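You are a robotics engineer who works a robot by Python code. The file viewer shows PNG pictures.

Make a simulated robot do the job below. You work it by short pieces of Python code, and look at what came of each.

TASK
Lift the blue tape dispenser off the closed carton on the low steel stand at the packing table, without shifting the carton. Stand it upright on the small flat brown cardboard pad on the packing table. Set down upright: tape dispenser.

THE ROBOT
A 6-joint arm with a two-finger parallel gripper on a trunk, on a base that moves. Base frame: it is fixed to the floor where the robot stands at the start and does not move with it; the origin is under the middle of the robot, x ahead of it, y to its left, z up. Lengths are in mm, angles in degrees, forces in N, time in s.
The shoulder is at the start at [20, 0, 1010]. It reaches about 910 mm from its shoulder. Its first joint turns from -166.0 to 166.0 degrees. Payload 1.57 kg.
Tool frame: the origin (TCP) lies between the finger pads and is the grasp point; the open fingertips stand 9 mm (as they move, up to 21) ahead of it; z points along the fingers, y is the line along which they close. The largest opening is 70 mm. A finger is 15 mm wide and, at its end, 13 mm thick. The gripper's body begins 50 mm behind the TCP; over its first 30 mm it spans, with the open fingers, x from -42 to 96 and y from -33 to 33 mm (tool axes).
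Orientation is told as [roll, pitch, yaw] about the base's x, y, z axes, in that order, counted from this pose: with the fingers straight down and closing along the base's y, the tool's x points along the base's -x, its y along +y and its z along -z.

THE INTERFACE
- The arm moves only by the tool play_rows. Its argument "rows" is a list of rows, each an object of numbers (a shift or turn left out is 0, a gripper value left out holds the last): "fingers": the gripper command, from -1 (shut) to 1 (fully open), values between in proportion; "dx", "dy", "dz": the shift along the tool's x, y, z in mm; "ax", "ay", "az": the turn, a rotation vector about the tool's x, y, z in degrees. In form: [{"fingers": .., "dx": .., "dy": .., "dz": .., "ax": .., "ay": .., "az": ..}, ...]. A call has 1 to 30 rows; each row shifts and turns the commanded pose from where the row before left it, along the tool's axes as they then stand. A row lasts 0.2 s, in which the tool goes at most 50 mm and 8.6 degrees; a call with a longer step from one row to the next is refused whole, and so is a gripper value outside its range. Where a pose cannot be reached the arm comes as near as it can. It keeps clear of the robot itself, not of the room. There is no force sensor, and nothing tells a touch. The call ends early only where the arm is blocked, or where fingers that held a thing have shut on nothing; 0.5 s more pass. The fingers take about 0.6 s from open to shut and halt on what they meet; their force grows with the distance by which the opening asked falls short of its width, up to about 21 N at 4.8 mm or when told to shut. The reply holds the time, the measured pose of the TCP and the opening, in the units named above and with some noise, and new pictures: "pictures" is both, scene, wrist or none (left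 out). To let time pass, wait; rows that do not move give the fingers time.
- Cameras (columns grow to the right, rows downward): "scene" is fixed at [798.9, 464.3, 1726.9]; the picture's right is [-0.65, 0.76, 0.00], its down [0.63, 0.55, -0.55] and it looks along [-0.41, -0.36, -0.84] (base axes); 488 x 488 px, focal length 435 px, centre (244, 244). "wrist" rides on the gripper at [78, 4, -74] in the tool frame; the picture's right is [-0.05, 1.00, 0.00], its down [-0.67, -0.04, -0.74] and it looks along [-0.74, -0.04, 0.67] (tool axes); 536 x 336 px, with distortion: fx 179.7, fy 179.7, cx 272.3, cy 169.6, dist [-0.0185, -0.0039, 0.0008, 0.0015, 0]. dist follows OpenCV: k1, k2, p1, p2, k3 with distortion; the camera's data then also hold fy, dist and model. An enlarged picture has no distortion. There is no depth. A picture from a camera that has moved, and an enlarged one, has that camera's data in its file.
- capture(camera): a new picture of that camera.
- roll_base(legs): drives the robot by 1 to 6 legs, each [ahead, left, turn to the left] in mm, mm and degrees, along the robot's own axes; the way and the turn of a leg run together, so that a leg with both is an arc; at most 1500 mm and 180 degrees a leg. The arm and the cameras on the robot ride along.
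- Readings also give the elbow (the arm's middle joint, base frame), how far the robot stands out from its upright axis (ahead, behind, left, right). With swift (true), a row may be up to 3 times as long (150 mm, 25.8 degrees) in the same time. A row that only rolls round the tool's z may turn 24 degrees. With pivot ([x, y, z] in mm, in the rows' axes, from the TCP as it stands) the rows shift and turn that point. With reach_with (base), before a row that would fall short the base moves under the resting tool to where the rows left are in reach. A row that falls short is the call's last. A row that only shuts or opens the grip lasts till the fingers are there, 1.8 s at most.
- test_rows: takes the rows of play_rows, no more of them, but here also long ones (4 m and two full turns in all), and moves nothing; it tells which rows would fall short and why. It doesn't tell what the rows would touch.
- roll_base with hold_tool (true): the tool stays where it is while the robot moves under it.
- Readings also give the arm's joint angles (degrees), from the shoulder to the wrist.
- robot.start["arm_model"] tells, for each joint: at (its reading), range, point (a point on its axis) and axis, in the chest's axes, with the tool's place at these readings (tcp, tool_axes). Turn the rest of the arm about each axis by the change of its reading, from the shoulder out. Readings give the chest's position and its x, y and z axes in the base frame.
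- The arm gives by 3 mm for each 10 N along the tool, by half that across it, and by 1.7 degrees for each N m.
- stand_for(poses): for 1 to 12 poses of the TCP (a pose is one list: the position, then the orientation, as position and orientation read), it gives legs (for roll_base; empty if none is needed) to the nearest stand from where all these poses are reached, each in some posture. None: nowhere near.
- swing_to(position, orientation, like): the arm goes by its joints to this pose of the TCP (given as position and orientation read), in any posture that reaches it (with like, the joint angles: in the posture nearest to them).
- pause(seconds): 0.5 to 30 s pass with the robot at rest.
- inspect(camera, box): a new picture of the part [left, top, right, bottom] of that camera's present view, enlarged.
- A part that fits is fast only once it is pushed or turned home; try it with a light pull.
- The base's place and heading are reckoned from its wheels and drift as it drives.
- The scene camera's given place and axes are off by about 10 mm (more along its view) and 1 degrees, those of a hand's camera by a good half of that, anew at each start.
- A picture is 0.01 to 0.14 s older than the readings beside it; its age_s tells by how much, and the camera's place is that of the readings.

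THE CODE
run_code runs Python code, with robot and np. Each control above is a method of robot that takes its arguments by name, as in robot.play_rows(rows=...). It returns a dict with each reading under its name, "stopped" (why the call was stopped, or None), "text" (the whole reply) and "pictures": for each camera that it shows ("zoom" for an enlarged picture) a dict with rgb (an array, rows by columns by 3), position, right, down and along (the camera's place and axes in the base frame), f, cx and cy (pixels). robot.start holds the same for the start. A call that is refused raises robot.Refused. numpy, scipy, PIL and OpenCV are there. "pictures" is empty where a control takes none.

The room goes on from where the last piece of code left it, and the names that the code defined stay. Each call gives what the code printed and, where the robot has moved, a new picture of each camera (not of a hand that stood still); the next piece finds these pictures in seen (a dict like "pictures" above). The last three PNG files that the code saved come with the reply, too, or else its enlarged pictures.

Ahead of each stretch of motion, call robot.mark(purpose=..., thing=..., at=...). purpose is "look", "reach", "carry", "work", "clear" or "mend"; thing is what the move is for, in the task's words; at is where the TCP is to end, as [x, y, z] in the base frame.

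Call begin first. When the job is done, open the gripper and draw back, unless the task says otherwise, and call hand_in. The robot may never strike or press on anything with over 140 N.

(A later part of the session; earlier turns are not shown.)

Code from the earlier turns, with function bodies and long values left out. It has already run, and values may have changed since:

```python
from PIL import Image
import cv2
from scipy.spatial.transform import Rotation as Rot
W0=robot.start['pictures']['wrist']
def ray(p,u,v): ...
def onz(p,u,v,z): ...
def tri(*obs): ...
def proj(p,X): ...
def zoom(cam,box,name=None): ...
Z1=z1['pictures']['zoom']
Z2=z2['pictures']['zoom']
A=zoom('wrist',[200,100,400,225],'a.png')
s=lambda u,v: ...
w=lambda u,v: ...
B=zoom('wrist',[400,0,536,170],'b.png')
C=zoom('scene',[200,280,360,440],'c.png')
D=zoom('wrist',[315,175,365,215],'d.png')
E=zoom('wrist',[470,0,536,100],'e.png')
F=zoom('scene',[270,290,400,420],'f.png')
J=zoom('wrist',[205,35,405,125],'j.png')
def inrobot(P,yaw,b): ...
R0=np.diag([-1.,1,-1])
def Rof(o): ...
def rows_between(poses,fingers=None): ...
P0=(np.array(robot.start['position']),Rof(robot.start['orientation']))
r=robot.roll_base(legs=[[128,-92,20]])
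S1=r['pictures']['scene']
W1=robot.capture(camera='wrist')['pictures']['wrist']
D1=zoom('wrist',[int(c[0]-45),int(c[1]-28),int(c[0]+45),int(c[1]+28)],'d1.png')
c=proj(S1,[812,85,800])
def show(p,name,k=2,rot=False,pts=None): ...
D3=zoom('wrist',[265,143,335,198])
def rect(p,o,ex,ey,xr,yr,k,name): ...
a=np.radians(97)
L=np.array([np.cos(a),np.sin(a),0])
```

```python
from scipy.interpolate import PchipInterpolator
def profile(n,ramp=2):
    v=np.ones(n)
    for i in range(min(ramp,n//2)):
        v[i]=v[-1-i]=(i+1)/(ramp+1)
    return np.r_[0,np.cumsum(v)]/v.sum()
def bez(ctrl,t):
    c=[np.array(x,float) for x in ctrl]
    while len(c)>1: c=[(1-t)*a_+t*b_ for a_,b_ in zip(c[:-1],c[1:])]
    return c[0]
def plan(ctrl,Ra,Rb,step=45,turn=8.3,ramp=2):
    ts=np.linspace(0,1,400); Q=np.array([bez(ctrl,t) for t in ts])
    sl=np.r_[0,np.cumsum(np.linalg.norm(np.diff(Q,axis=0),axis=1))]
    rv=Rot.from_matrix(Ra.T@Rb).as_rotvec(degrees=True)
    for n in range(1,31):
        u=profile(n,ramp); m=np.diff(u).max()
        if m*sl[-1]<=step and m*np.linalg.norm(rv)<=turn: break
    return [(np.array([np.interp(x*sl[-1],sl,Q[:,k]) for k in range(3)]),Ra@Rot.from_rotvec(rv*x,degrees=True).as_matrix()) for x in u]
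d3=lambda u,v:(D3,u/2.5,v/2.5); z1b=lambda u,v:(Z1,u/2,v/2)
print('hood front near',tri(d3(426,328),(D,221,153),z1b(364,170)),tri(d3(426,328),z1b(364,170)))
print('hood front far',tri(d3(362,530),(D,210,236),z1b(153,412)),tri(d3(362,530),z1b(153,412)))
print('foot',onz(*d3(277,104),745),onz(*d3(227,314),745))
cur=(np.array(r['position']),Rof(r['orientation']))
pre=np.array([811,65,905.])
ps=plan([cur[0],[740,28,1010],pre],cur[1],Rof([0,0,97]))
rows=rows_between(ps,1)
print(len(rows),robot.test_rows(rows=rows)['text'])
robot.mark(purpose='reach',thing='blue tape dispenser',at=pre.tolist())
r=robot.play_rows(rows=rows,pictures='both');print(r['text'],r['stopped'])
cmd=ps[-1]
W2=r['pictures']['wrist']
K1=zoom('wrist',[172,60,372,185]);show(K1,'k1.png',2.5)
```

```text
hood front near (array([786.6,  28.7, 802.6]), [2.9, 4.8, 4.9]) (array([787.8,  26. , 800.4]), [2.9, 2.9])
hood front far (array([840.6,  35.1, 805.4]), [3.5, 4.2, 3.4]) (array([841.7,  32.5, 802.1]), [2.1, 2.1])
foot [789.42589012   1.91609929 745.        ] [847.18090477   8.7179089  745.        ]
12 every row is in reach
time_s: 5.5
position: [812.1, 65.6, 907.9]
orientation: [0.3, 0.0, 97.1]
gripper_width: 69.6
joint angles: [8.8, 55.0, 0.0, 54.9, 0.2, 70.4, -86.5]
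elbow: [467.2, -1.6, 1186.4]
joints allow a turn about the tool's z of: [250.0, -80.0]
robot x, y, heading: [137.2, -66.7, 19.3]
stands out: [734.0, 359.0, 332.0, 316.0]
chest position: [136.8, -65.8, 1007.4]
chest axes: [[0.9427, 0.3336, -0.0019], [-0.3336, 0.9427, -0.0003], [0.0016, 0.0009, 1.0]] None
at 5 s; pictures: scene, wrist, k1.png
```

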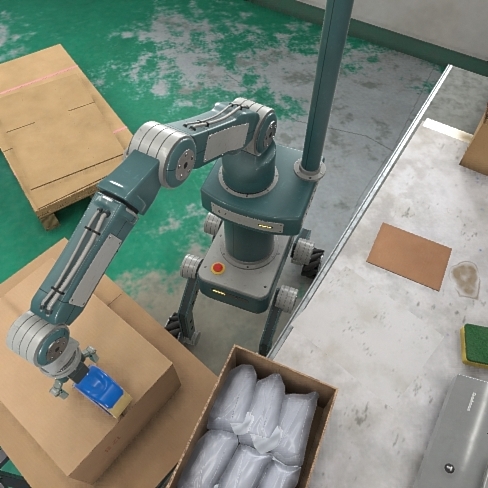

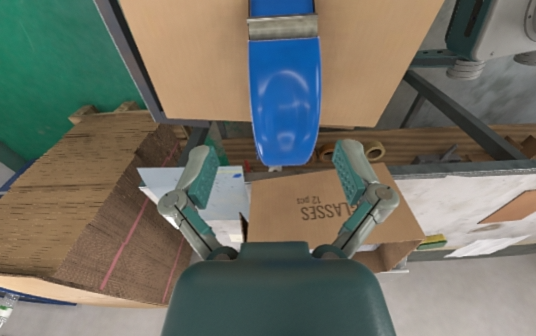

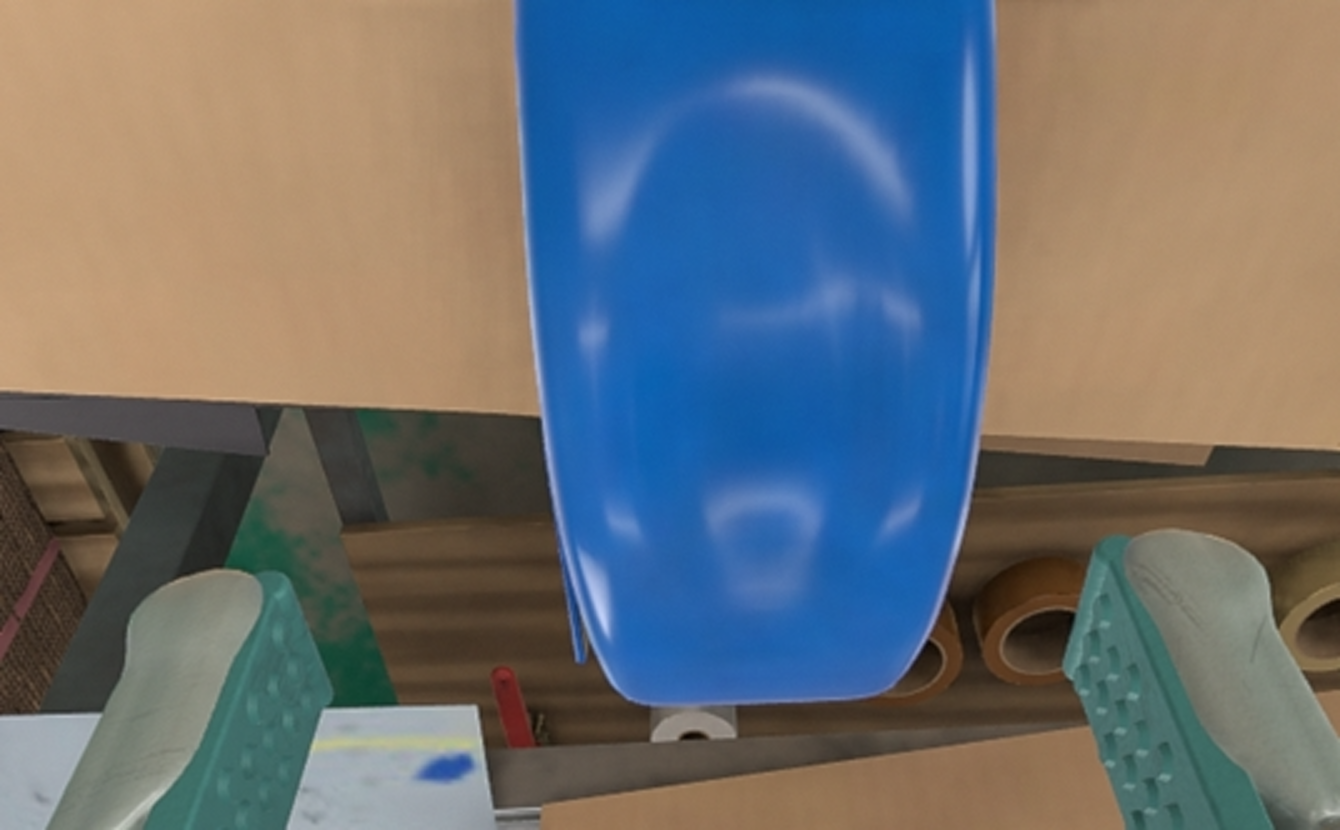

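```python
K2=zoom('wrist',[215,0,355,87]);show(K2,'k2.png',2.5)
Pm=np.array(r['position']);Rm=Rof(r['orientation'])
def intool(p,rr):
    P=np.array(rr['position']);R=Rof(rr['orientation'])
    q=dict(p);q['position']=R.T@(p['position']-P)
    for k in('right','down','along'): q[k]=R.T@p[k]
    return q
T1=intool(K1,r);print({a_:b_ for a_,b_ in T1.items() if a_!='rgb'})
for n,(u,v) in dict(Lnear=(285,577),Lfar=(332,700),Rnear=(1097,541),Rfar=(1063,668)).items():
    print(n,onz(T1,u/2.5,v/2.5,9).round(1))
K3=zoom('wrist',[134,0,434,188]);T3=intool(K3,r)
Wd=np.array([np.cos(np.radians(7)),np.sin(np.radians(7)),0])
pts=[np.array([788,25,z])+L*s_+Wd*t for s_,z in [(4,800),(12,812),(20,823),(30,832),(40,838),(60,846),(80,850),(100,845)] for t in (0,55)]
show(K3,'k3.png',2.5,pts=pts)
K4=zoom('wrist',[436,165,536,255]);show(K4,'k4.png',2)
```

```text
{'position': array([ 79.55783704,   4.84098791, -71.27562979]), 'right': array([-5.27253121e-02,  9.98555574e-01, -3.71604227e-04]), 'down': array([-0.66433486, -0.03540557, -0.74659562]), 'along': array([-0.74561323, -0.03911565,  0.66520431]), 'f': 468.5, 'cx': 269.7, 'cy': 291.3, 'age_s': 0.032}
Lnear [ 11.9 -33.8   9. ]
Lfar [ -4.3 -33.9   9. ]
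Rnear [12.2 38.3  9. ]
Rfar [-3.6 38.4  9. ]
at 5 s; pictures: k2.png, k3.png, k4.png
```

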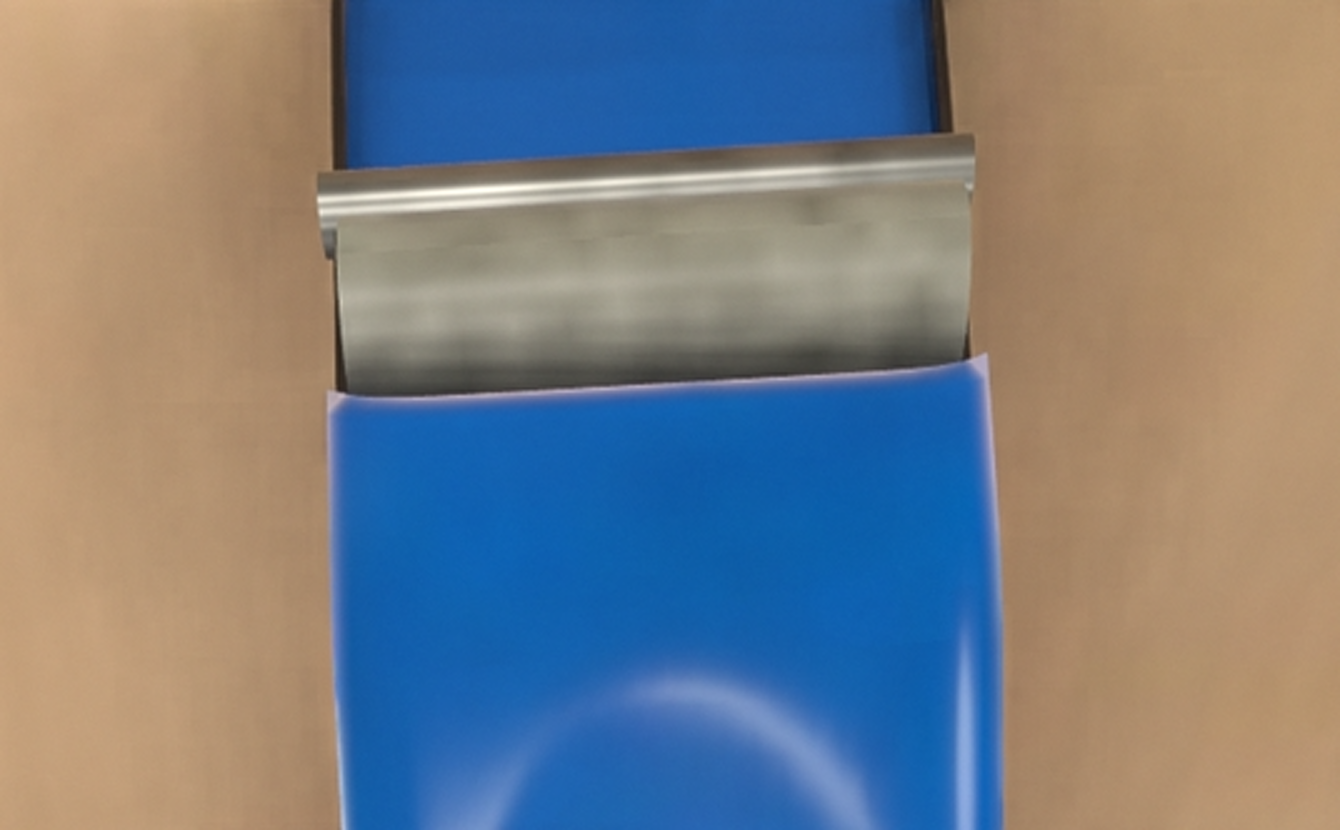

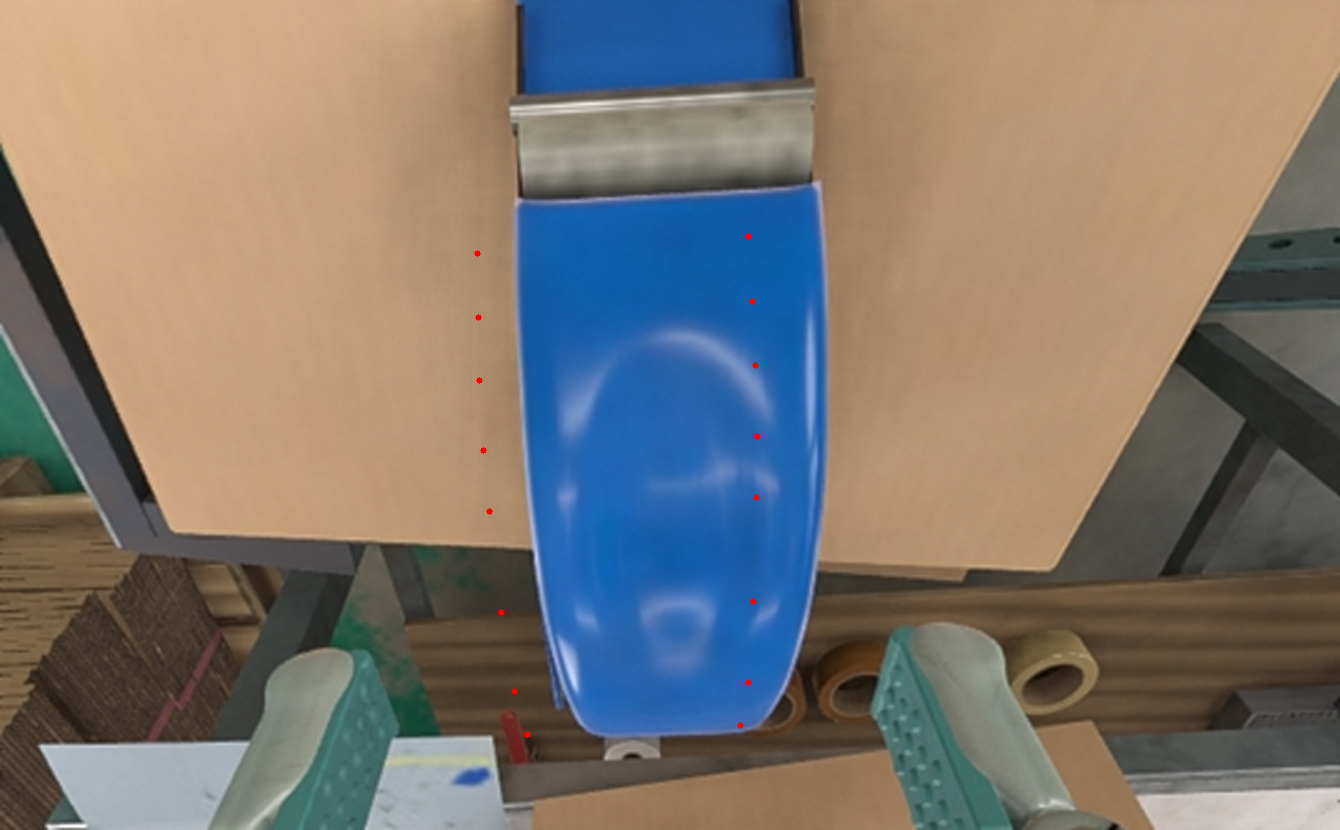

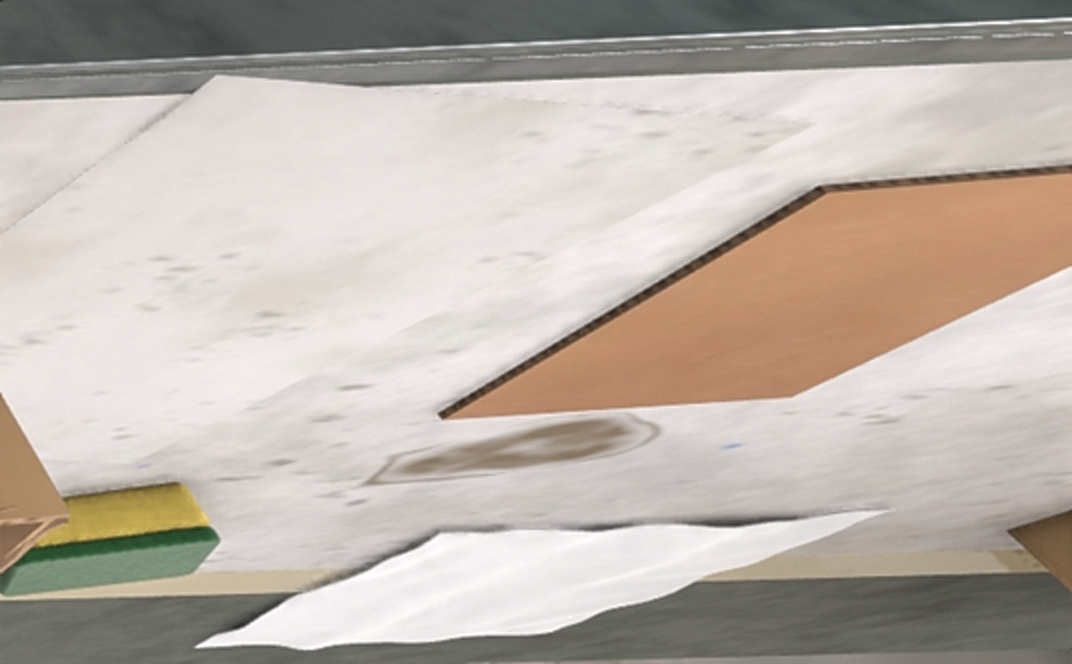

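```python
from scipy.optimize import least_squares
rc=robot.capture(camera='wrist');print(rc['text'])
M=intool(W0,robot.start);print(M['position'])
def camR(p): 
    R=np.array([p['right'],p['down'],p['along']]).T; U,_,V=np.linalg.svd(R); return U@V
KT=dict(K1);KT.update({k:M[k] for k in('position','right','down','along')})
k1=lambda u,v:(K1,u/2.5,v/2.5);k2=lambda u,v:(K2,u/2.5,v/2.5);k3=lambda u,v:(K3,u/2.5,v/2.5);k4=lambda u,v:(K4,u/2,v/2)
# kinds: s scene, 0 wrist before the drive, 1 wrist after
OB={
'hfn':[('s',z1b(364,170)),(0,(D,221,153)),(1,d3(426,328)),(1,k2(987,353))],
'hff':[('s',z1b(153,412)),(0,(D,210,236)),(1,d3(362,530)),(1,k2(327,391))],
'c_ny':[('s',s(131,646)),(0,(A,61,161)),(1,(W1,139,71))],
'c_py':[('s',s(432,908)),(0,(A,474,139)),(1,(W1,344.5,123.5)),(1,k3(1055,570))],
'c_fpy':[('s',s(173,1190)),(1,k3(170,531))],
'c_b':[('s',s(452,962)),(0,(A,423,49))],
'sheet':[('s',s(162,594)),(0,w(517,311))],
'sheet2':[(0,(J,535,205)),(1,(W1,379.5,79.5)),(1,k1(1207,465))],
'box':[('s',(C,105,197)),(0,(B,304,311)),(1,(W1,445,138)),(1,(W2,426,238))],
'paper':[('s',(F,77,129)),(0,(E,240,135)),(1,k4(216,75))],
'spot':[('s',(F,157,231)),(0,(E,331,168))],
'pad1':[('s',(Z2,57,216)),(1,k4(826,193))],
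'pad2':[('s',(Z2,316,321)),(1,k4(444,419))],
'pad3':[('s',(Z2,361,172)),(1,k4(792,397))],
'blue':[('s',(Z2,461,177)),(1,k4(731,446))],
'foot':[(0,(D,124,58)),(1,d3(277,104))],
'leg3':[(0,(J,373,84)),(1,(W1,327,36))],
'leg2':[(0,(J,208,105)),(1,(W1,263,16))],
}
FT=[((7.5,-34.8,9),(285,577)),((-7.5,-34.8,9),(332,700)),((7.5,34.8,9),(1097,541)),((-7.5,34.8,9),(1063,668))]
def corr(p,kind,x):
    R=camR(p);P=np.array(p['position'],float)
    e=x[0:6] if kind=='s' else x[6:12]
    P=P+R@e[:3];R=R@Rot.from_rotvec(e[3:],degrees=True).as_matrix()
    if kind in('s',0):
        Q=Rot.from_euler('z',x[14],degrees=True).as_matrix();P=Q@P+[x[12],x[13],0];R=Q@R
    q=dict(p);q.update(position=P,right=R[:,0],down=R[:,1],along=R[:,2]);return q
def solve(OB,extra=None):
    names=list(OB);X0=np.array([tri(*[o for _,o in OB[n]])[0] for n in names])
    sig=np.array([7,7,12,.7,.7,.7,4,4,5,.45,.45,.45,3,3,.4])
    def f(x):
        res=list(x[:15]/sig);X=dict(zip(names,x[15:].reshape(-1,3)))
        for n in names:
            for kind,(p,u,v) in OB[n]:
                sg=np.hypot(1.0,p['f']*(0.0005 if kind=='s' else 0.002))
                res+=list((proj(corr(p,kind,x),X[n])-[u,v])/sg)
        for P,(u,v) in FT: res+=list((proj(corr(KT,1,x),P)-[u/2.5,v/2.5])/[2.5,5])
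        res+=[X['leg3'][2]/8,X['leg2'][2]/8,X['hfn'][2]-X['hff'][2],X['c_ny'][2]-X['c_py'][2],X['c_fpy'][2]-X['c_py'][2],
              X['pad1'][2]-X['pad2'][2],X['pad1'][2]-X['pad3'][2],X['paper'][2]-X['blue'][2],X['spot'][2]-X['blue'][2],(X['pad1'][2]-X['blue'][2]-4)/1.5,(X['foot'][2]-X['c_py'][2]-1)/1.5]
        if extra: res+=extra(x,X)
        return np.array(res)
    so=least_squares(f,np.r_[np.zeros(15),X0.ravel()],loss='soft_l1')
    print('cost',so.cost,len(so.fun),so.x[:15].round(2))
    X=dict(zip(names,so.x[15:].reshape(-1,3)))
    for n in names: print(n,X[n].round(1),[ (proj(corr(p,k,so.x),X[n])-[u,v]).round(1).tolist() for k,(p,u,v) in OB[n]])
    return so.x,X
xc,X=solve(OB)
d=X['hff']-X['hfn'];print(np.linalg.norm(d),np.degrees(np.arctan2(d[1],d[0])))
for P,(u,v) in FT: print(onz(corr(KT,1,xc),u/2.5,v/2.5,9).round(1))
```

```text
taken
[ 78.40808363   4.69230645 -73.99192308]
cost 9.850821180561537 128 [ 2.83  3.13 -5.57  0.58  0.2   0.11 -1.73 -0.11  8.07 -0.11 -0.02  0.12
 -2.03  1.6  -0.35]
hfn [779.7  22.8 808.2] [[1.8, -0.8], [-1.4, 5.6], [-0.2, 0.5], [-0.5, -0.1]]
hff [834.   29.  808.6] [[-0.4, 1.0], [-0.9, -1.3], [-0.4, 0.6], [0.7, -0.0]]
c_ny [ 662.4 -310.5  755.3] [[-0.2, -1.0], [0.1, -0.5], [0.1, 0.7]]
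c_py [657.4 134.3 755.4] [[-0.2, -0.3], [1.2, -0.3], [-0.8, 0.6], [-0.0, -0.3]]
c_fpy [953.4 138.6 755.4] [[-1.6, 0.3], [0.5, -0.0]]
c_b [658.1 134.7 583.7] [[0.6, -0.0], [-0.3, 0.3]]
sheet [ 566.4 -480.4  582.1] [[-0.1, -0.1], [0.1, -0.1]]
sheet2 [581.5 259.6 580.9] [[0.3, 0.4], [0.1, -0.4], [-0.1, -0.3]]
box [567.2 245.  876.1] [[-0.1, 0.4], [-0.9, -0.4], [1.0, -0.3], [0.2, 1.0]]
paper [392.4 275.8 715.7] [[0.1, -0.2], [0.2, 0.1], [-0.3, -0.8]]
spot [415.7 356.7 715.2] [[-0.4, 0.0], [0.4, 0.1]]
pad1 [113.1 323.4 719.5] [[0.1, 0.1], [0.1, -0.1]]
pad2 [ 68.1 517.1 719.4] [[-0.0, 0.1], [0.1, 0.2]]
pad3 [-76.6 484.3 719.5] [[-0.1, -0.4], [-0.4, 0.0]]
blue [-126.1  546.9  715.5] [[0.1, 0.1], [0.1, -0.3]]
foot [782.6  -2.4 756.5] [[0.6, -0.9], [-0.5, 0.4]]
leg3 [6.020e+02 2.338e+02 4.000e-01] [[-0.1, -0.1], [0.1, 0.2]]
leg2 [ 618.  -101.6    1.2] [[-0.3, -0.4], [0.2, 0.6]]
54.613950089348805 6.536014042410396
[  7.4 -34.8   9. ]
[ -8.2 -34.9   9. ]
[ 7.7 34.7  9. ]
[-7.5 34.8  9. ]
at 5 s; pictures: none, as the robot has not moved
```

```python
a=np.radians(96.5); L=np.array([np.cos(a),np.sin(a),0]);Wd=np.array([np.sin(a),-np.cos(a),0])
O=np.r_[X['hfn'][:2],0]
rect(corr(D1,1,xc),O+Wd*1,L,[0,0,1],(-40,140),(740,900),5,'side.png')
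rect(corr(K3,1,xc),O+[0,0,835],Wd,L,(-20,80),(-30,130),6,'top.png')
rect(corr(Z1,'s',xc),O+[0,0,820],Wd,L,(-20,80),(-30,130),6,'top2.png')
```

```text
at 5 s; pictures: side.png, top.png, top2.png
```

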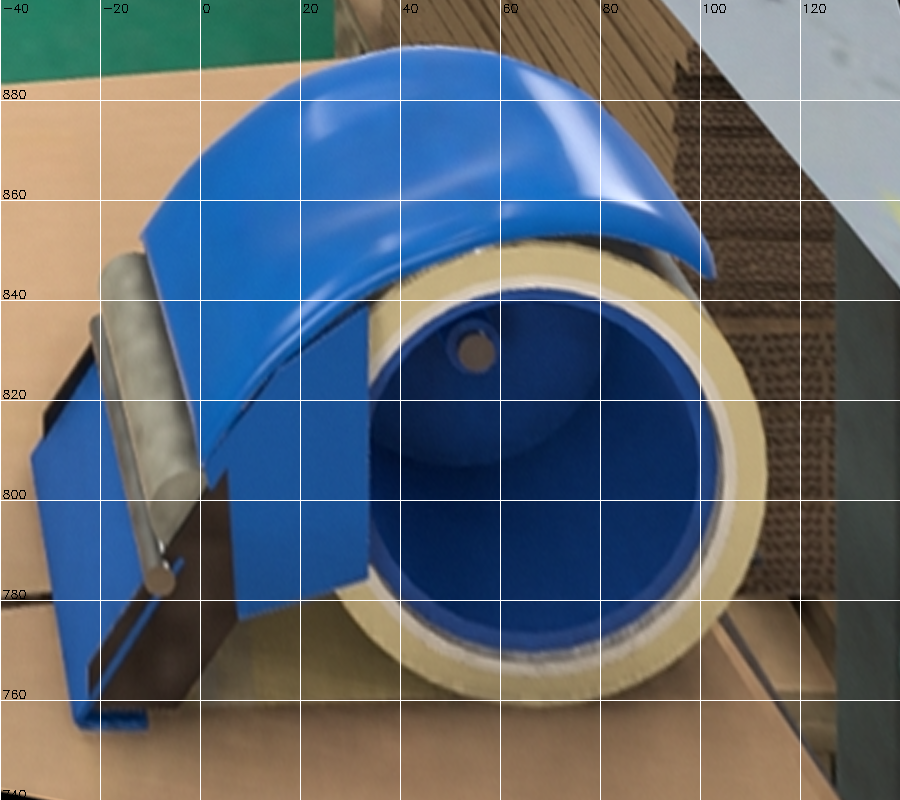

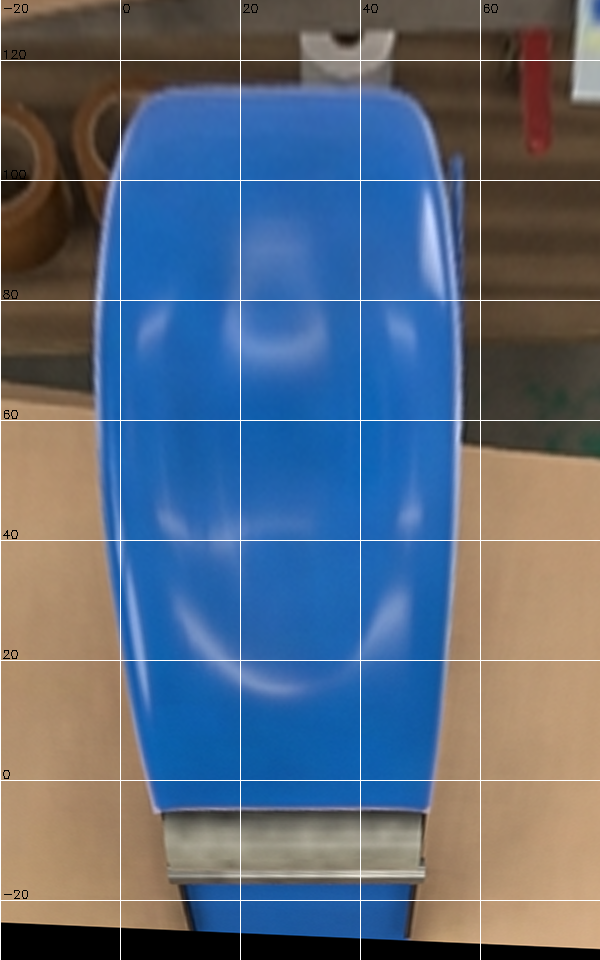

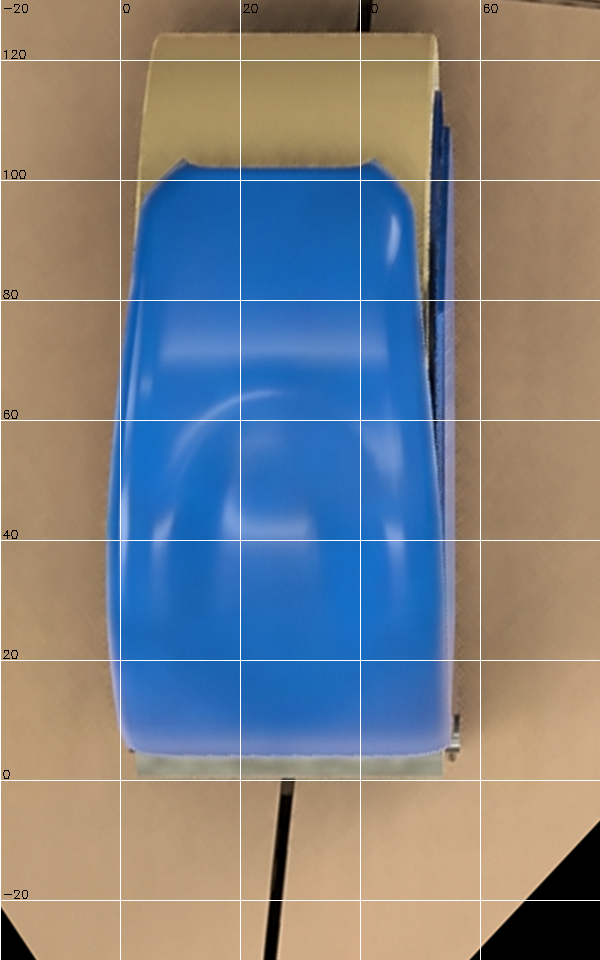

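```python
def tcp_now(n=4):
    Ps=[];Rs=[]
    for i in range(n):
        p=robot.capture(camera='wrist')['pictures']['wrist']
        R=camR(p)@camR(M).T;Ps.append(p['position']-R@M['position']);Rs.append(R)
    return np.mean(Ps,0),Rot.from_matrix(Rs).mean().as_matrix()
eul=lambda R:Rot.from_matrix(R@R0.T).as_euler('xyz',degrees=True).round(2)
cur=tcp_now();print(cur[0],eul(cur[1]))
G0=O+32*L+27.3*Wd+[0,0,827];Rg=Rof([0,0,96.7]);print(G0)
dz=lambda P,z:np.array([P[0],P[1],z],float)
ps=[cur,(dz((cur[0]+G0)/2,895),Rg),(dz(G0,877),Rg),(dz(G0,856),Rg),(dz(G0,838),Rg),(G0,Rg)]
rows=rows_between(ps,1);print(robot.test_rows(rows=rows)['text'])
robot.mark(purpose='reach',thing='blue tape dispenser',at=G0.round(1).tolist())
r=robot.play_rows(rows=rows,pictures='both');print(r['text'],r['stopped'])
N1=zoom('wrist',[134,70,414,245]);show(N1,'n1.png',2.5)
```

```text
[811.9352361   64.68090204 905.45228656] [ 0.45 -0.2  97.04]
[803.20298579  57.71809378 827.        ]
every row is in reach
time_s: 6.8
position: [803.1, 58.4, 828.8]
orientation: [-0.2, 0.1, 96.6]
gripper_width: 69.6
joint angles: [9.2, 58.1, 0.0, 62.2, 0.0, 59.4, -86.3]
elbow: [480.0, -3.3, 1170.9]
joints allow a turn about the tool's z of: [250.0, -80.0]
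robot x, y, heading: [137.2, -66.7, 19.3]
stands out: [722.0, 359.0, 332.0, 316.0]
chest position: [136.8, -65.8, 1007.4]
chest axes: [[0.9427, 0.3336, -0.0019], [-0.3336, 0.9427, -0.0003], [0.0017, 0.0009, 1.0]] None
at 7 s; pictures: scene, wrist, n1.png
```

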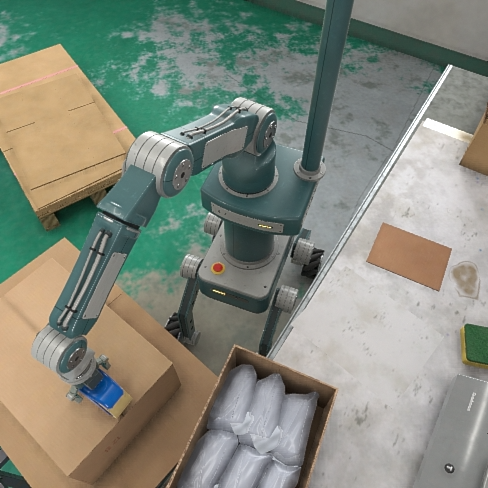

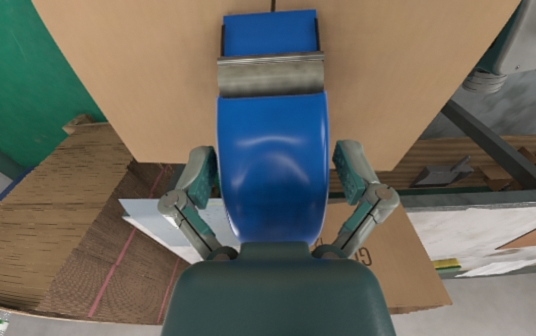

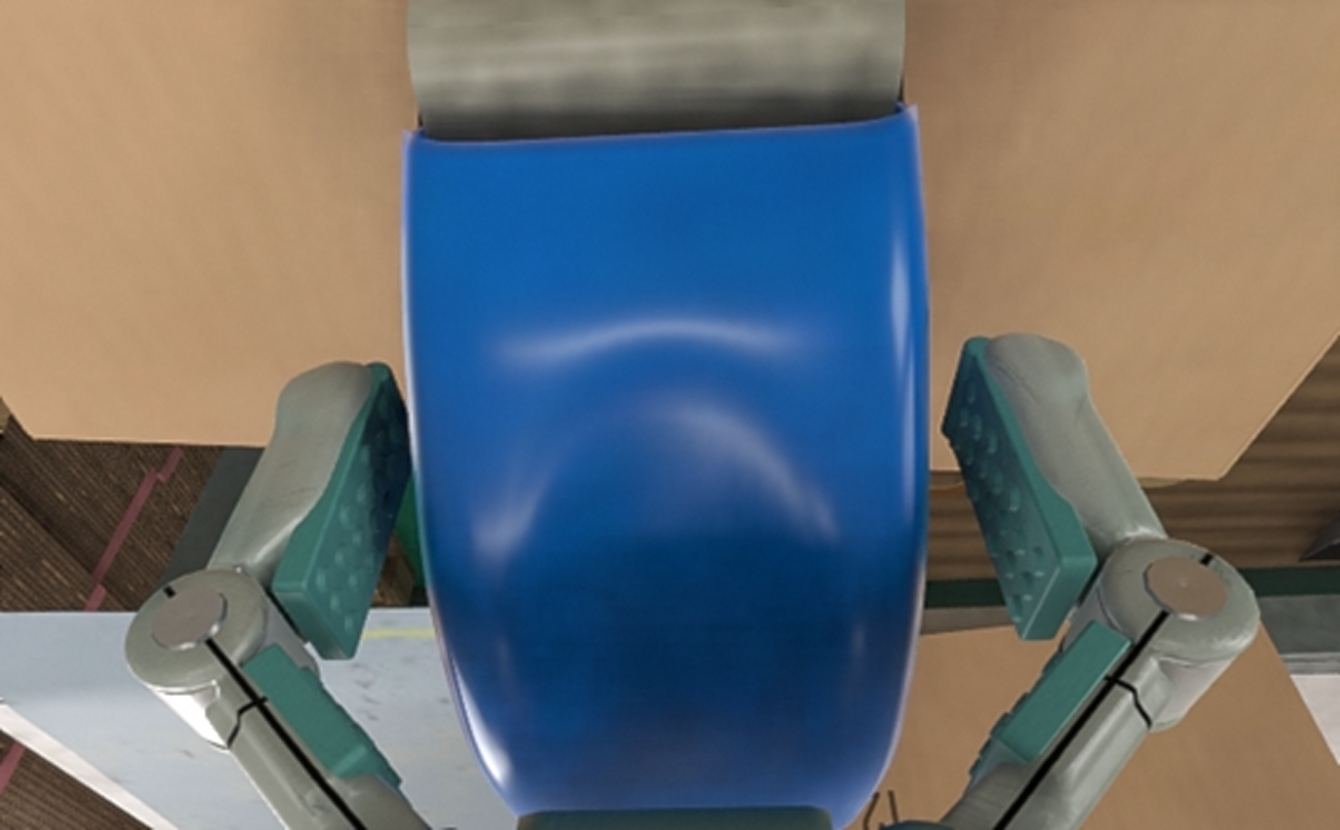

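```python
n1=lambda u,v:(corr(N1,1,xc),u/2.5,v/2.5)
print(onz(*n1(918,105),808.4),onz(*n1(402,131),808.4))
Gm=tcp_now();print(Gm[0],eul(Gm[1]))
robot.mark(purpose='reach',thing='blue tape dispenser',at=G0.round(1).tolist())
r=robot.play_rows(rows=[{'fingers':-1}]);print(r['position'],r['gripper_width'],r['stopped'])
N2=zoom('wrist',[134,0,414,175]);show(N2,'n2.png',2)
if 48<r['gripper_width']<60:
    robot.mark(purpose='carry',thing='blue tape dispenser',at=dz(G0,897).round(1).tolist())
    ps=[(dz(G0,z),Rg) for z in (827,835,853,877,897)]
    r=robot.play_rows(rows=rows_between(ps,-1),pictures='both');print(r['text'],r['stopped'])
    N3=zoom('wrist',[134,0,414,175]);show(N3,'n3.png',2)
```

```text
[778.2082634   23.78007282 808.4       ] [833.85297787  30.11818282 808.4       ]
[801.94400479  57.74274379 828.71843167] [-5.000e-02 -0.000e+00  9.658e+01]
[804.0, 56.5, 828.7] 54.8 None
time_s: 9.4
position: [801.7, 57.5, 897.9]
orientation: [-0.1, 0.2, 96.6]
gripper_width: 54.8
joint angles: [9.1, 52.8, 0.0, 60.6, -0.2, 66.4, -86.2]
elbow: [460.8, -3.9, 1199.1]
joints allow a turn about the tool's z of: [250.0, -80.0]
robot x, y, heading: [137.2, -66.7, 19.3]
stands out: [715.0, 359.0, 332.0, 316.0]
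chest position: [136.9, -65.8, 1007.4]
chest axes: [[0.9427, 0.3336, -0.0021], [-0.3336, 0.9427, -0.0003], [0.0018, 0.0009, 1.0]] None
at 9 s; pictures: scene, wrist, n2.png, n3.png
```

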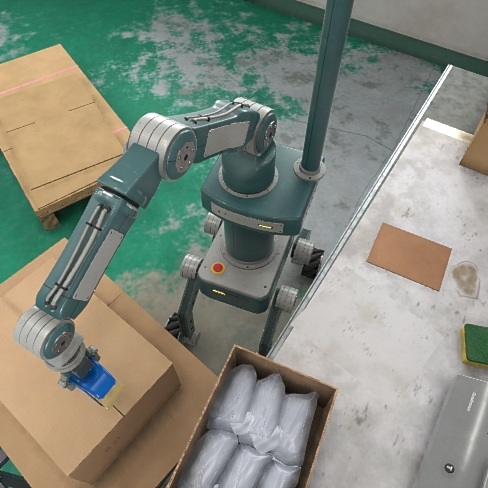

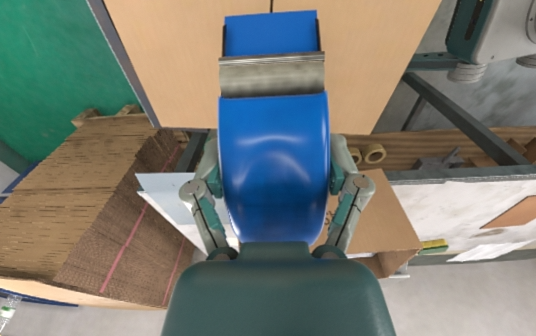

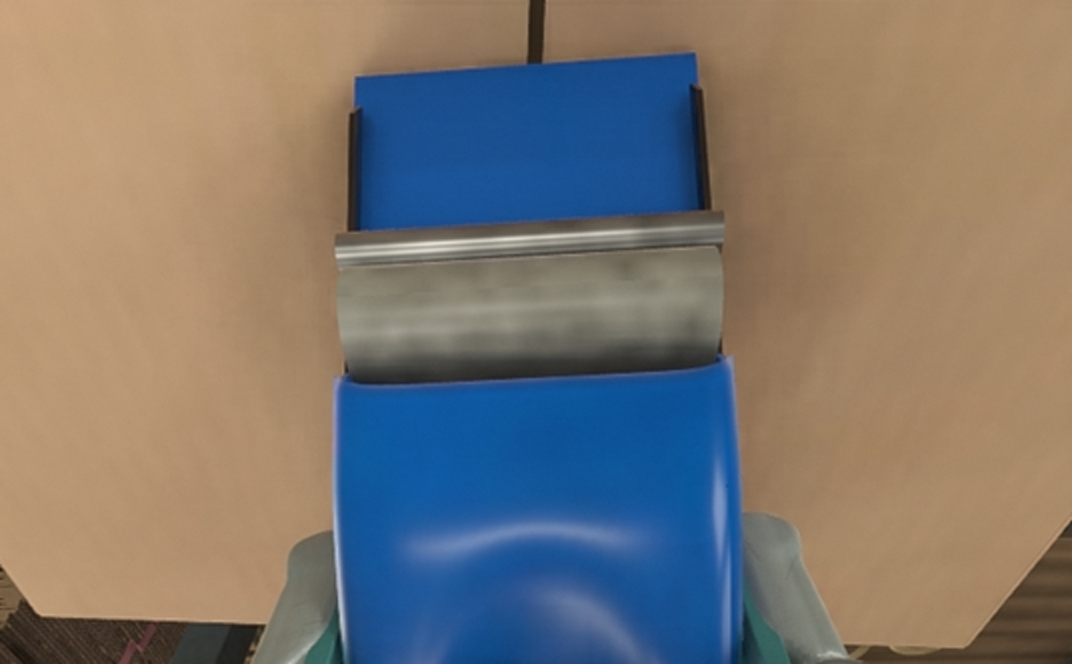

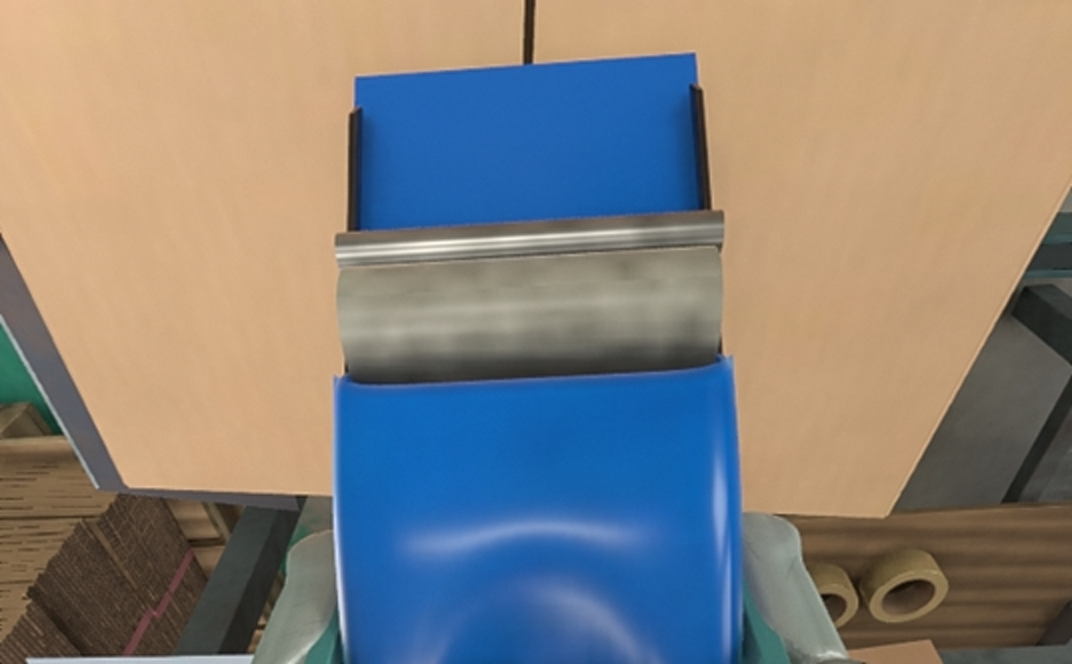

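```python
pc=(X['pad1']+X['pad3'])/2; Lp=np.array([np.cos(np.radians(103)),np.sin(np.radians(103)),0])
T=dz(pc-12*Lp,835);Rp=Rof([0,0,103])
ps=plan([dz(G0,897),[770,45,1000],[470,150,985],[T[0]+10,T[1],1000],T],Rg,Rp,step=47,ramp=3)
print(np.array([p for p,_ in ps]).round(0))
rows=rows_between(ps,-1);t=robot.test_rows(rows=rows)['text'];print(len(rows),t)
if t.startswith('every'):
    robot.mark(purpose='carry',thing='blue tape dispenser',at=T.round(1).tolist())
    r=robot.play_rows(rows=rows,pictures='both');print(r['text'],r['stopped'])
    Q1=zoom('wrist',[80,0,470,244]);show(Q1,'q1.png',2.5)
    Q2=zoom('scene',[345,170,475,300]);show(Q2,'q2.png',2)
```

```text
[[803.  58. 897.]
 [799.  57. 908.]
 [784.  58. 925.]
 [754.  65. 942.]
 [712.  77. 957.]
 [669.  93. 965.]
 [626. 109. 971.]
 [583. 126. 975.]
 [541. 144. 977.]
 [498. 162. 978.]
 [456. 181. 978.]
 [414. 200. 977.]
 [372. 220. 975.]
 [330. 239. 972.]
 [288. 259. 968.]
 [247. 280. 962.]
 [206. 300. 955.]
 [165. 320. 946.]
 [125. 340. 934.]
 [ 86. 360. 917.]
 [ 51. 378. 893.]
 [ 30. 388. 868.]
 [ 22. 392. 846.]
 [ 21. 392. 835.]]
23 every row is in reach
time_s: 15.0
position: [20.0, 393.0, 829.7]
orientation: [-0.2, 0.2, 103.0]
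gripper_width: 54.8
joint angles: [-87.2, 33.3, 0.0, 111.0, -0.4, 35.7, 4.1]
elbow: [90.2, 161.6, 1292.9]
joints allow a turn about the tool's z of: [160.0, -170.0]
robot x, y, heading: [137.2, -66.7, 19.3]
stands out: [372.0, 360.0, 522.0, 315.0]
chest position: [135.9, -64.4, 1008.5]
chest axes: [[0.9427, 0.3336, -0.0002], [-0.3336, 0.9427, -0.0029], [-0.0008, 0.0028, 1.0]] None
at 15 s; pictures: scene, wrist, q1.png, q2.png
```

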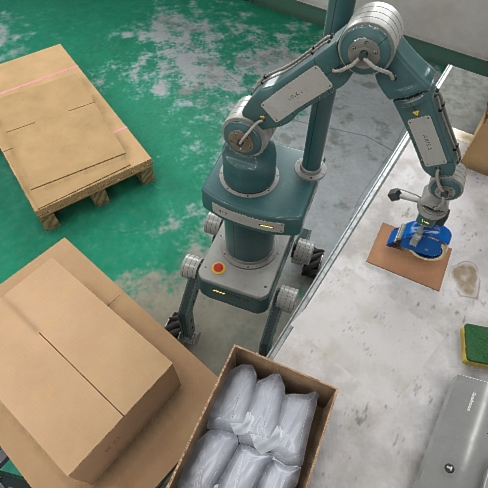

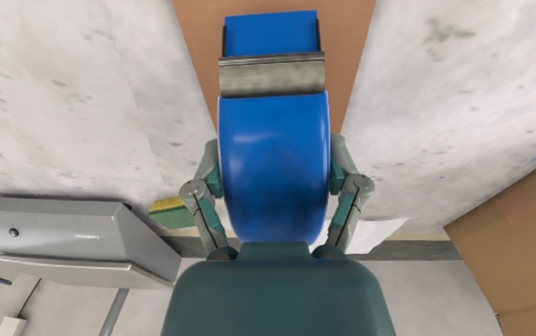

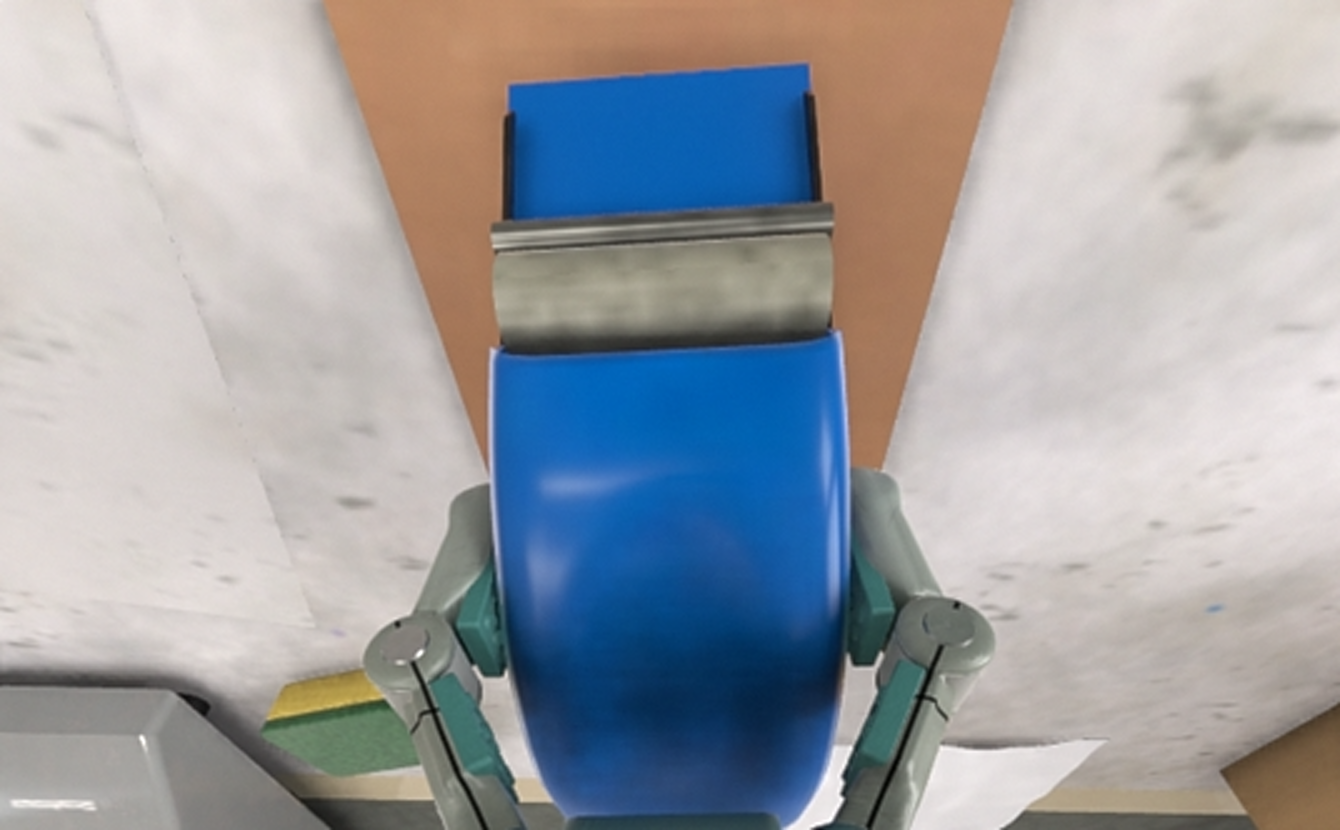

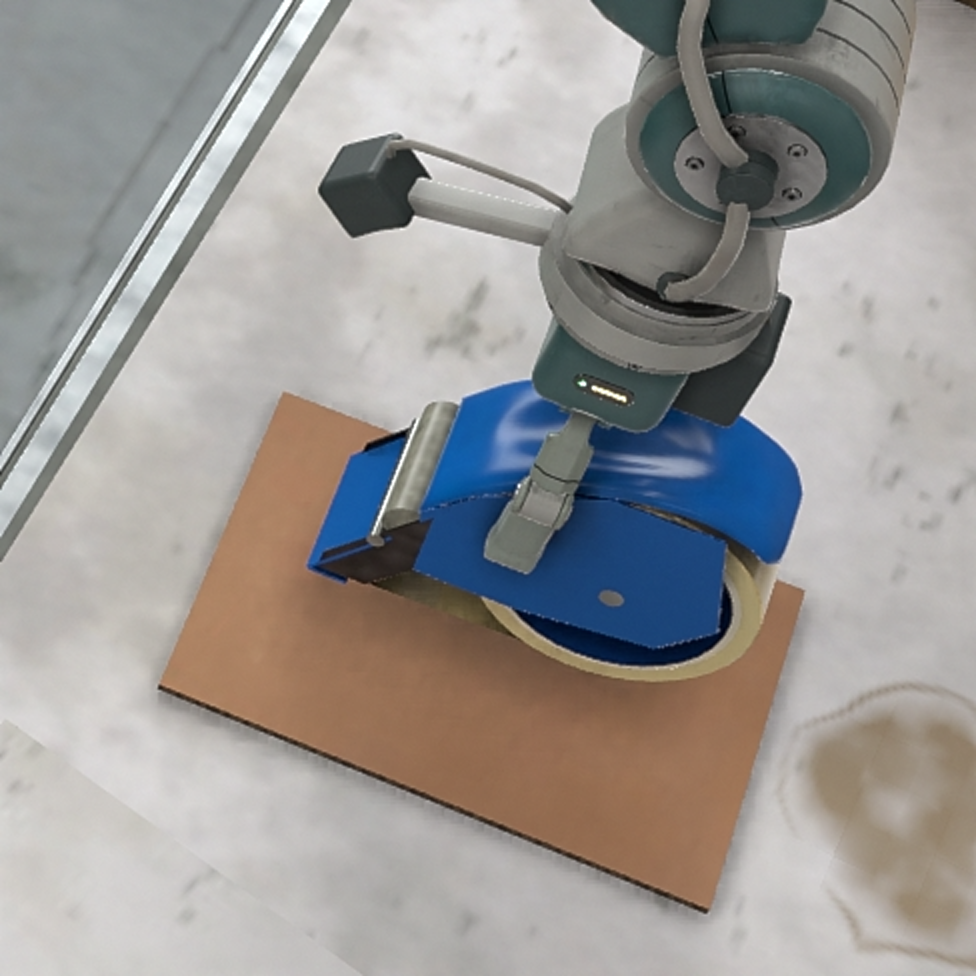

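```python
cur=tcp_now(6);print(cur[0],eul(cur[1]))
q1=lambda u,v:(Q1,u/2.5,v/2.5);q2=lambda u,v:(Q2,u/2,v/2)
OB2=dict(OB)
OB2['hfn']=OB['hfn']+[(1,(N1,918/2.5,105/2.5))];OB2['hff']=OB['hff']+[(1,(N1,402/2.5,131/2.5))]
OB2['c_py']=OB['c_py']+[(1,(N1,1222/2.5,478/2.5))];OB2['c_fpy']=OB['c_fpy']+[(1,(N1,33/2.5,438/2.5))]
OB2['blue']=OB['blue']+[(1,q1(1215,608))]
OB2['purple']=[('s',(Z2,345,476)),(1,q1(337,632)),(1,k4(144,465))]
OB2['sp1']=[('s',(Z2,294,378)),(1,q1(352,501)),(1,k4(355,386))]
OB2['hfoot_f']=[('s',q2(307,566)),(1,q1(509,85))]
OB2['hfoot_n']=[('s',q2(349,457)),(1,q1(808,64))]
OB2['hh_f']=[('s',q2(421,511)),(1,q1(490,349))]
OB2['hh_n']=[('s',q2(462,397)),(1,q1(841,331))]
held=lambda P:cur[0]+cur[1]@Gm[1].T@(P-Gm[0])
def extra(x,X):
    res=[X['purple'][2]-X['blue'][2],X['sp1'][2]-X['blue'][2]]
    e=X['pad2']-X['pad1'];n=np.array([e[1],-e[0],0])/np.hypot(*e[:2]);c=corr(Q1,1,x)
    for (u,v),k in [((324,0),'pad1'),((482,455),'pad1'),((1014,0),'pad3'),((884,460),'pad3')]:
        res.append((onz(c,u/2.5,v/2.5,X['pad1'][2])-X[k])@n/0.8)
    res+=list((held(X['hfn'])-X['hh_n'])/1.5)+list((held(X['hff'])-X['hh_f'])/1.5)+list((held(X['foot'])-X['hfoot_n'])/1.5)
    return res
xc2,X2=solve(OB2,extra)
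pc=(X2['pad1']+X2['pad3'])/2;print(pc,pc-12*Lp,'set z',pc[2]+Gm[0][2]-X2['c_py'][2])
```

```text
[ 20.12225325 391.62504604 829.8149206 ] [ -0.13   0.   102.84]
cost 190.10923807518915 181 [-0.56  7.04 -7.96  0.84  0.38  0.01 -2.16 -0.27  8.36 -0.25  0.15  0.08
 -2.66  0.84 -0.33]
hfn [779.5  23.1 810. ] [[1.3, -0.7], [-2.3, 6.9], [-1.4, 1.1], [2.6, 1.5], [-1.9, -0.8]]
hff [833.5  29.4 810.1] [[-0.5, 0.8], [-2.0, -1.0], [-1.6, 0.5], [2.3, 1.2], [-0.4, -0.5]]
c_ny [ 662.6 -309.2  756.8] [[-0.1, -0.6], [0.5, -0.4], [-0.3, 0.4]]
c_py [657.  134.5 756.9] [[-0.1, -0.2], [1.1, 0.0], [-0.8, 0.5], [0.7, 0.5], [-0.4, -0.8]]
c_fpy [951.4 139.3 756.8] [[-1.1, -0.0], [1.8, 0.9], [-0.6, -0.5]]
c_b [656.9 134.5 586.5] [[0.4, -0.0], [-0.2, 0.2]]
sheet [ 565.7 -476.8  587.9] [[0.0, 0.0], [-0.0, 0.0]]
sheet2 [581.1 259.6 582.4] [[0.2, 0.4], [0.1, -0.7], [-0.1, -0.2]]
box [566.9 244.7 876.9] [[0.2, 0.3], [-1.8, 0.0], [0.9, -0.4], [0.2, 1.0]]
paper [391.5 275.1 716.5] [[-0.4, 0.5], [0.5, -0.2], [0.1, -1.3]]
spot [414.5 356.1 716.1] [[-0.7, 0.3], [0.4, -0.2]]
pad1 [110.3 322.9 720.6] [[0.4, 0.5], [0.8, -0.2]]
pad2 [ 65.5 516.7 720.9] [[-0.1, 0.3], [-0.1, -0.1]]
pad3 [-80.6 483.9 720.8] [[0.0, -0.2], [-0.3, -0.4]]
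blue [-131.9  546.4  716.2] [[0.1, -0.6], [0.9, -1.5], [-127.3, 13.4]]
foot [781.9  -1.6 758.2] [[1.2, -0.8], [-0.4, -0.2]]
leg3 [6.036e+02 2.357e+02 3.000e-01] [[-0.0, -0.1], [-0.1, 0.2]]
leg2 [620.5 -99.9   1.2] [[-0.2, -0.4], [0.1, 0.6]]
purple [161.9 587.6 716.8] [[0.2, 0.1], [0.2, -0.7], [-0.3, -0.4]]
sp1 [135.4 499.6 715.7] [[-46.0, -1.7], [0.5, 3.6], [-10.2, 1.9]]
hfoot_f [ 59.3 343.  759.5] [[0.6, 0.2], [-0.0, -0.2]]
hfoot_n [  6.3 330.7 759.3] [[1.3, 0.1], [-0.2, -0.4]]
hh_f [ 53.7 367.3 811. ] [[-0.4, -0.1], [-0.1, 0.1]]
hh_n [  1.  354.8 811.4] [[0.2, 0.1], [-0.1, -0.1]]
[ 14.84727647 403.39183081 720.69670636] [ 17.54668912 391.69939003 720.69670636] set z 792.5256528531314
at 15 s; pictures: none, as the robot has not moved
```

```python
OB2['blue']=OB['blue'];OB2['sp1']=[('s',(Z2,467,33)),(1,q1(1215,608))]
xc2,X2=solve(OB2,extra)
pc=(X2['pad1']+X2['pad3'])/2;zs=pc[2]+Gm[0][2]-X2['c_py'][2];print(pc,pc-12*Lp,'set z',zs)
```

```text
cost 17.89178693234657 177 [-1.6   5.56 -7.75  0.77  0.43 -0.03 -2.15 -0.21  8.4  -0.22  0.15  0.12
 -2.64  1.36 -0.37]
hfn [779.4  23.2 809.9] [[1.5, -0.7], [-2.3, 6.9], [-1.3, 1.2], [2.4, 1.7], [-1.8, -0.9]]
hff [833.5  29.4 810.1] [[-0.4, 0.8], [-1.9, -1.0], [-1.6, 0.7], [2.1, 1.3], [-0.4, -0.6]]
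c_ny [ 662.2 -309.   756.7] [[-0.1, -0.7], [0.5, -0.3], [-0.3, 0.4]]
c_py [656.9 134.6 756.8] [[-0.1, -0.2], [1.1, -0.1], [-0.8, 0.5], [0.6, 0.5], [-0.4, -0.9]]
c_fpy [951.3 139.2 756.7] [[-1.1, -0.1], [1.8, 0.9], [-0.6, -0.4]]
c_b [657.  134.9 586.4] [[0.4, -0.0], [-0.2, 0.2]]
sheet [ 565.4 -476.8  586.7] [[-0.0, -0.0], [0.0, -0.0]]
sheet2 [581.  259.7 582.6] [[0.0, 0.3], [0.1, -0.7], [-0.1, 0.0]]
box [567.  244.7 877.1] [[0.2, 0.4], [-1.9, -0.1], [0.8, -0.3], [0.3, 1.1]]
paper [391.7 275.4 717.1] [[-0.5, 0.3], [0.6, -0.1], [0.0, -0.6]]
spot [414.8 356.3 716.7] [[-0.9, 0.2], [0.7, -0.0]]
pad1 [110.1 323.2 720.7] [[0.5, 0.1], [0.7, -0.1]]
pad2 [ 65.3 517.2 720.9] [[-0.1, 0.2], [-0.1, -0.1]]
pad3 [-80.8 484.5 720.9] [[-0.0, -0.4], [-0.5, -0.3]]
blue [-130.8  547.3  717. ] [[0.1, 0.0], [-0.0, -0.7]]
foot [781.8  -1.5 758.1] [[1.2, -1.0], [-0.4, -0.2]]
leg3 [6.034e+02 2.363e+02 5.000e-01] [[-0.0, -0.2], [-0.1, 0.2]]
leg2 [619.9 -99.3   1.2] [[-0.2, -0.4], [0.1, 0.6]]
purple [162.  588.  717.1] [[0.0, -0.1], [0.0, -0.1], [-0.2, -0.1]]
sp1 [-273.6  491.3  717. ] [[0.0, -0.1], [-0.1, -0.1]]
hfoot_f [ 59.3 343.  759.2] [[0.1, 0.0], [-0.0, -0.0]]
hfoot_n [  6.2 330.7 759. ] [[0.8, -0.1], [-0.3, -0.3]]
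hh_f [ 53.7 367.4 810.8] [[-0.8, -0.2], [-0.1, 0.2]]
hh_n [8.000e-01 3.550e+02 8.112e+02] [[-0.1, -0.0], [-0.1, -0.0]]
[ 14.69370095 403.83347563 720.83028172] [ 17.3931136  392.14103485 720.83028172] set z 792.7227612812837
at 15 s; pictures: none, as the robot has not moved
```

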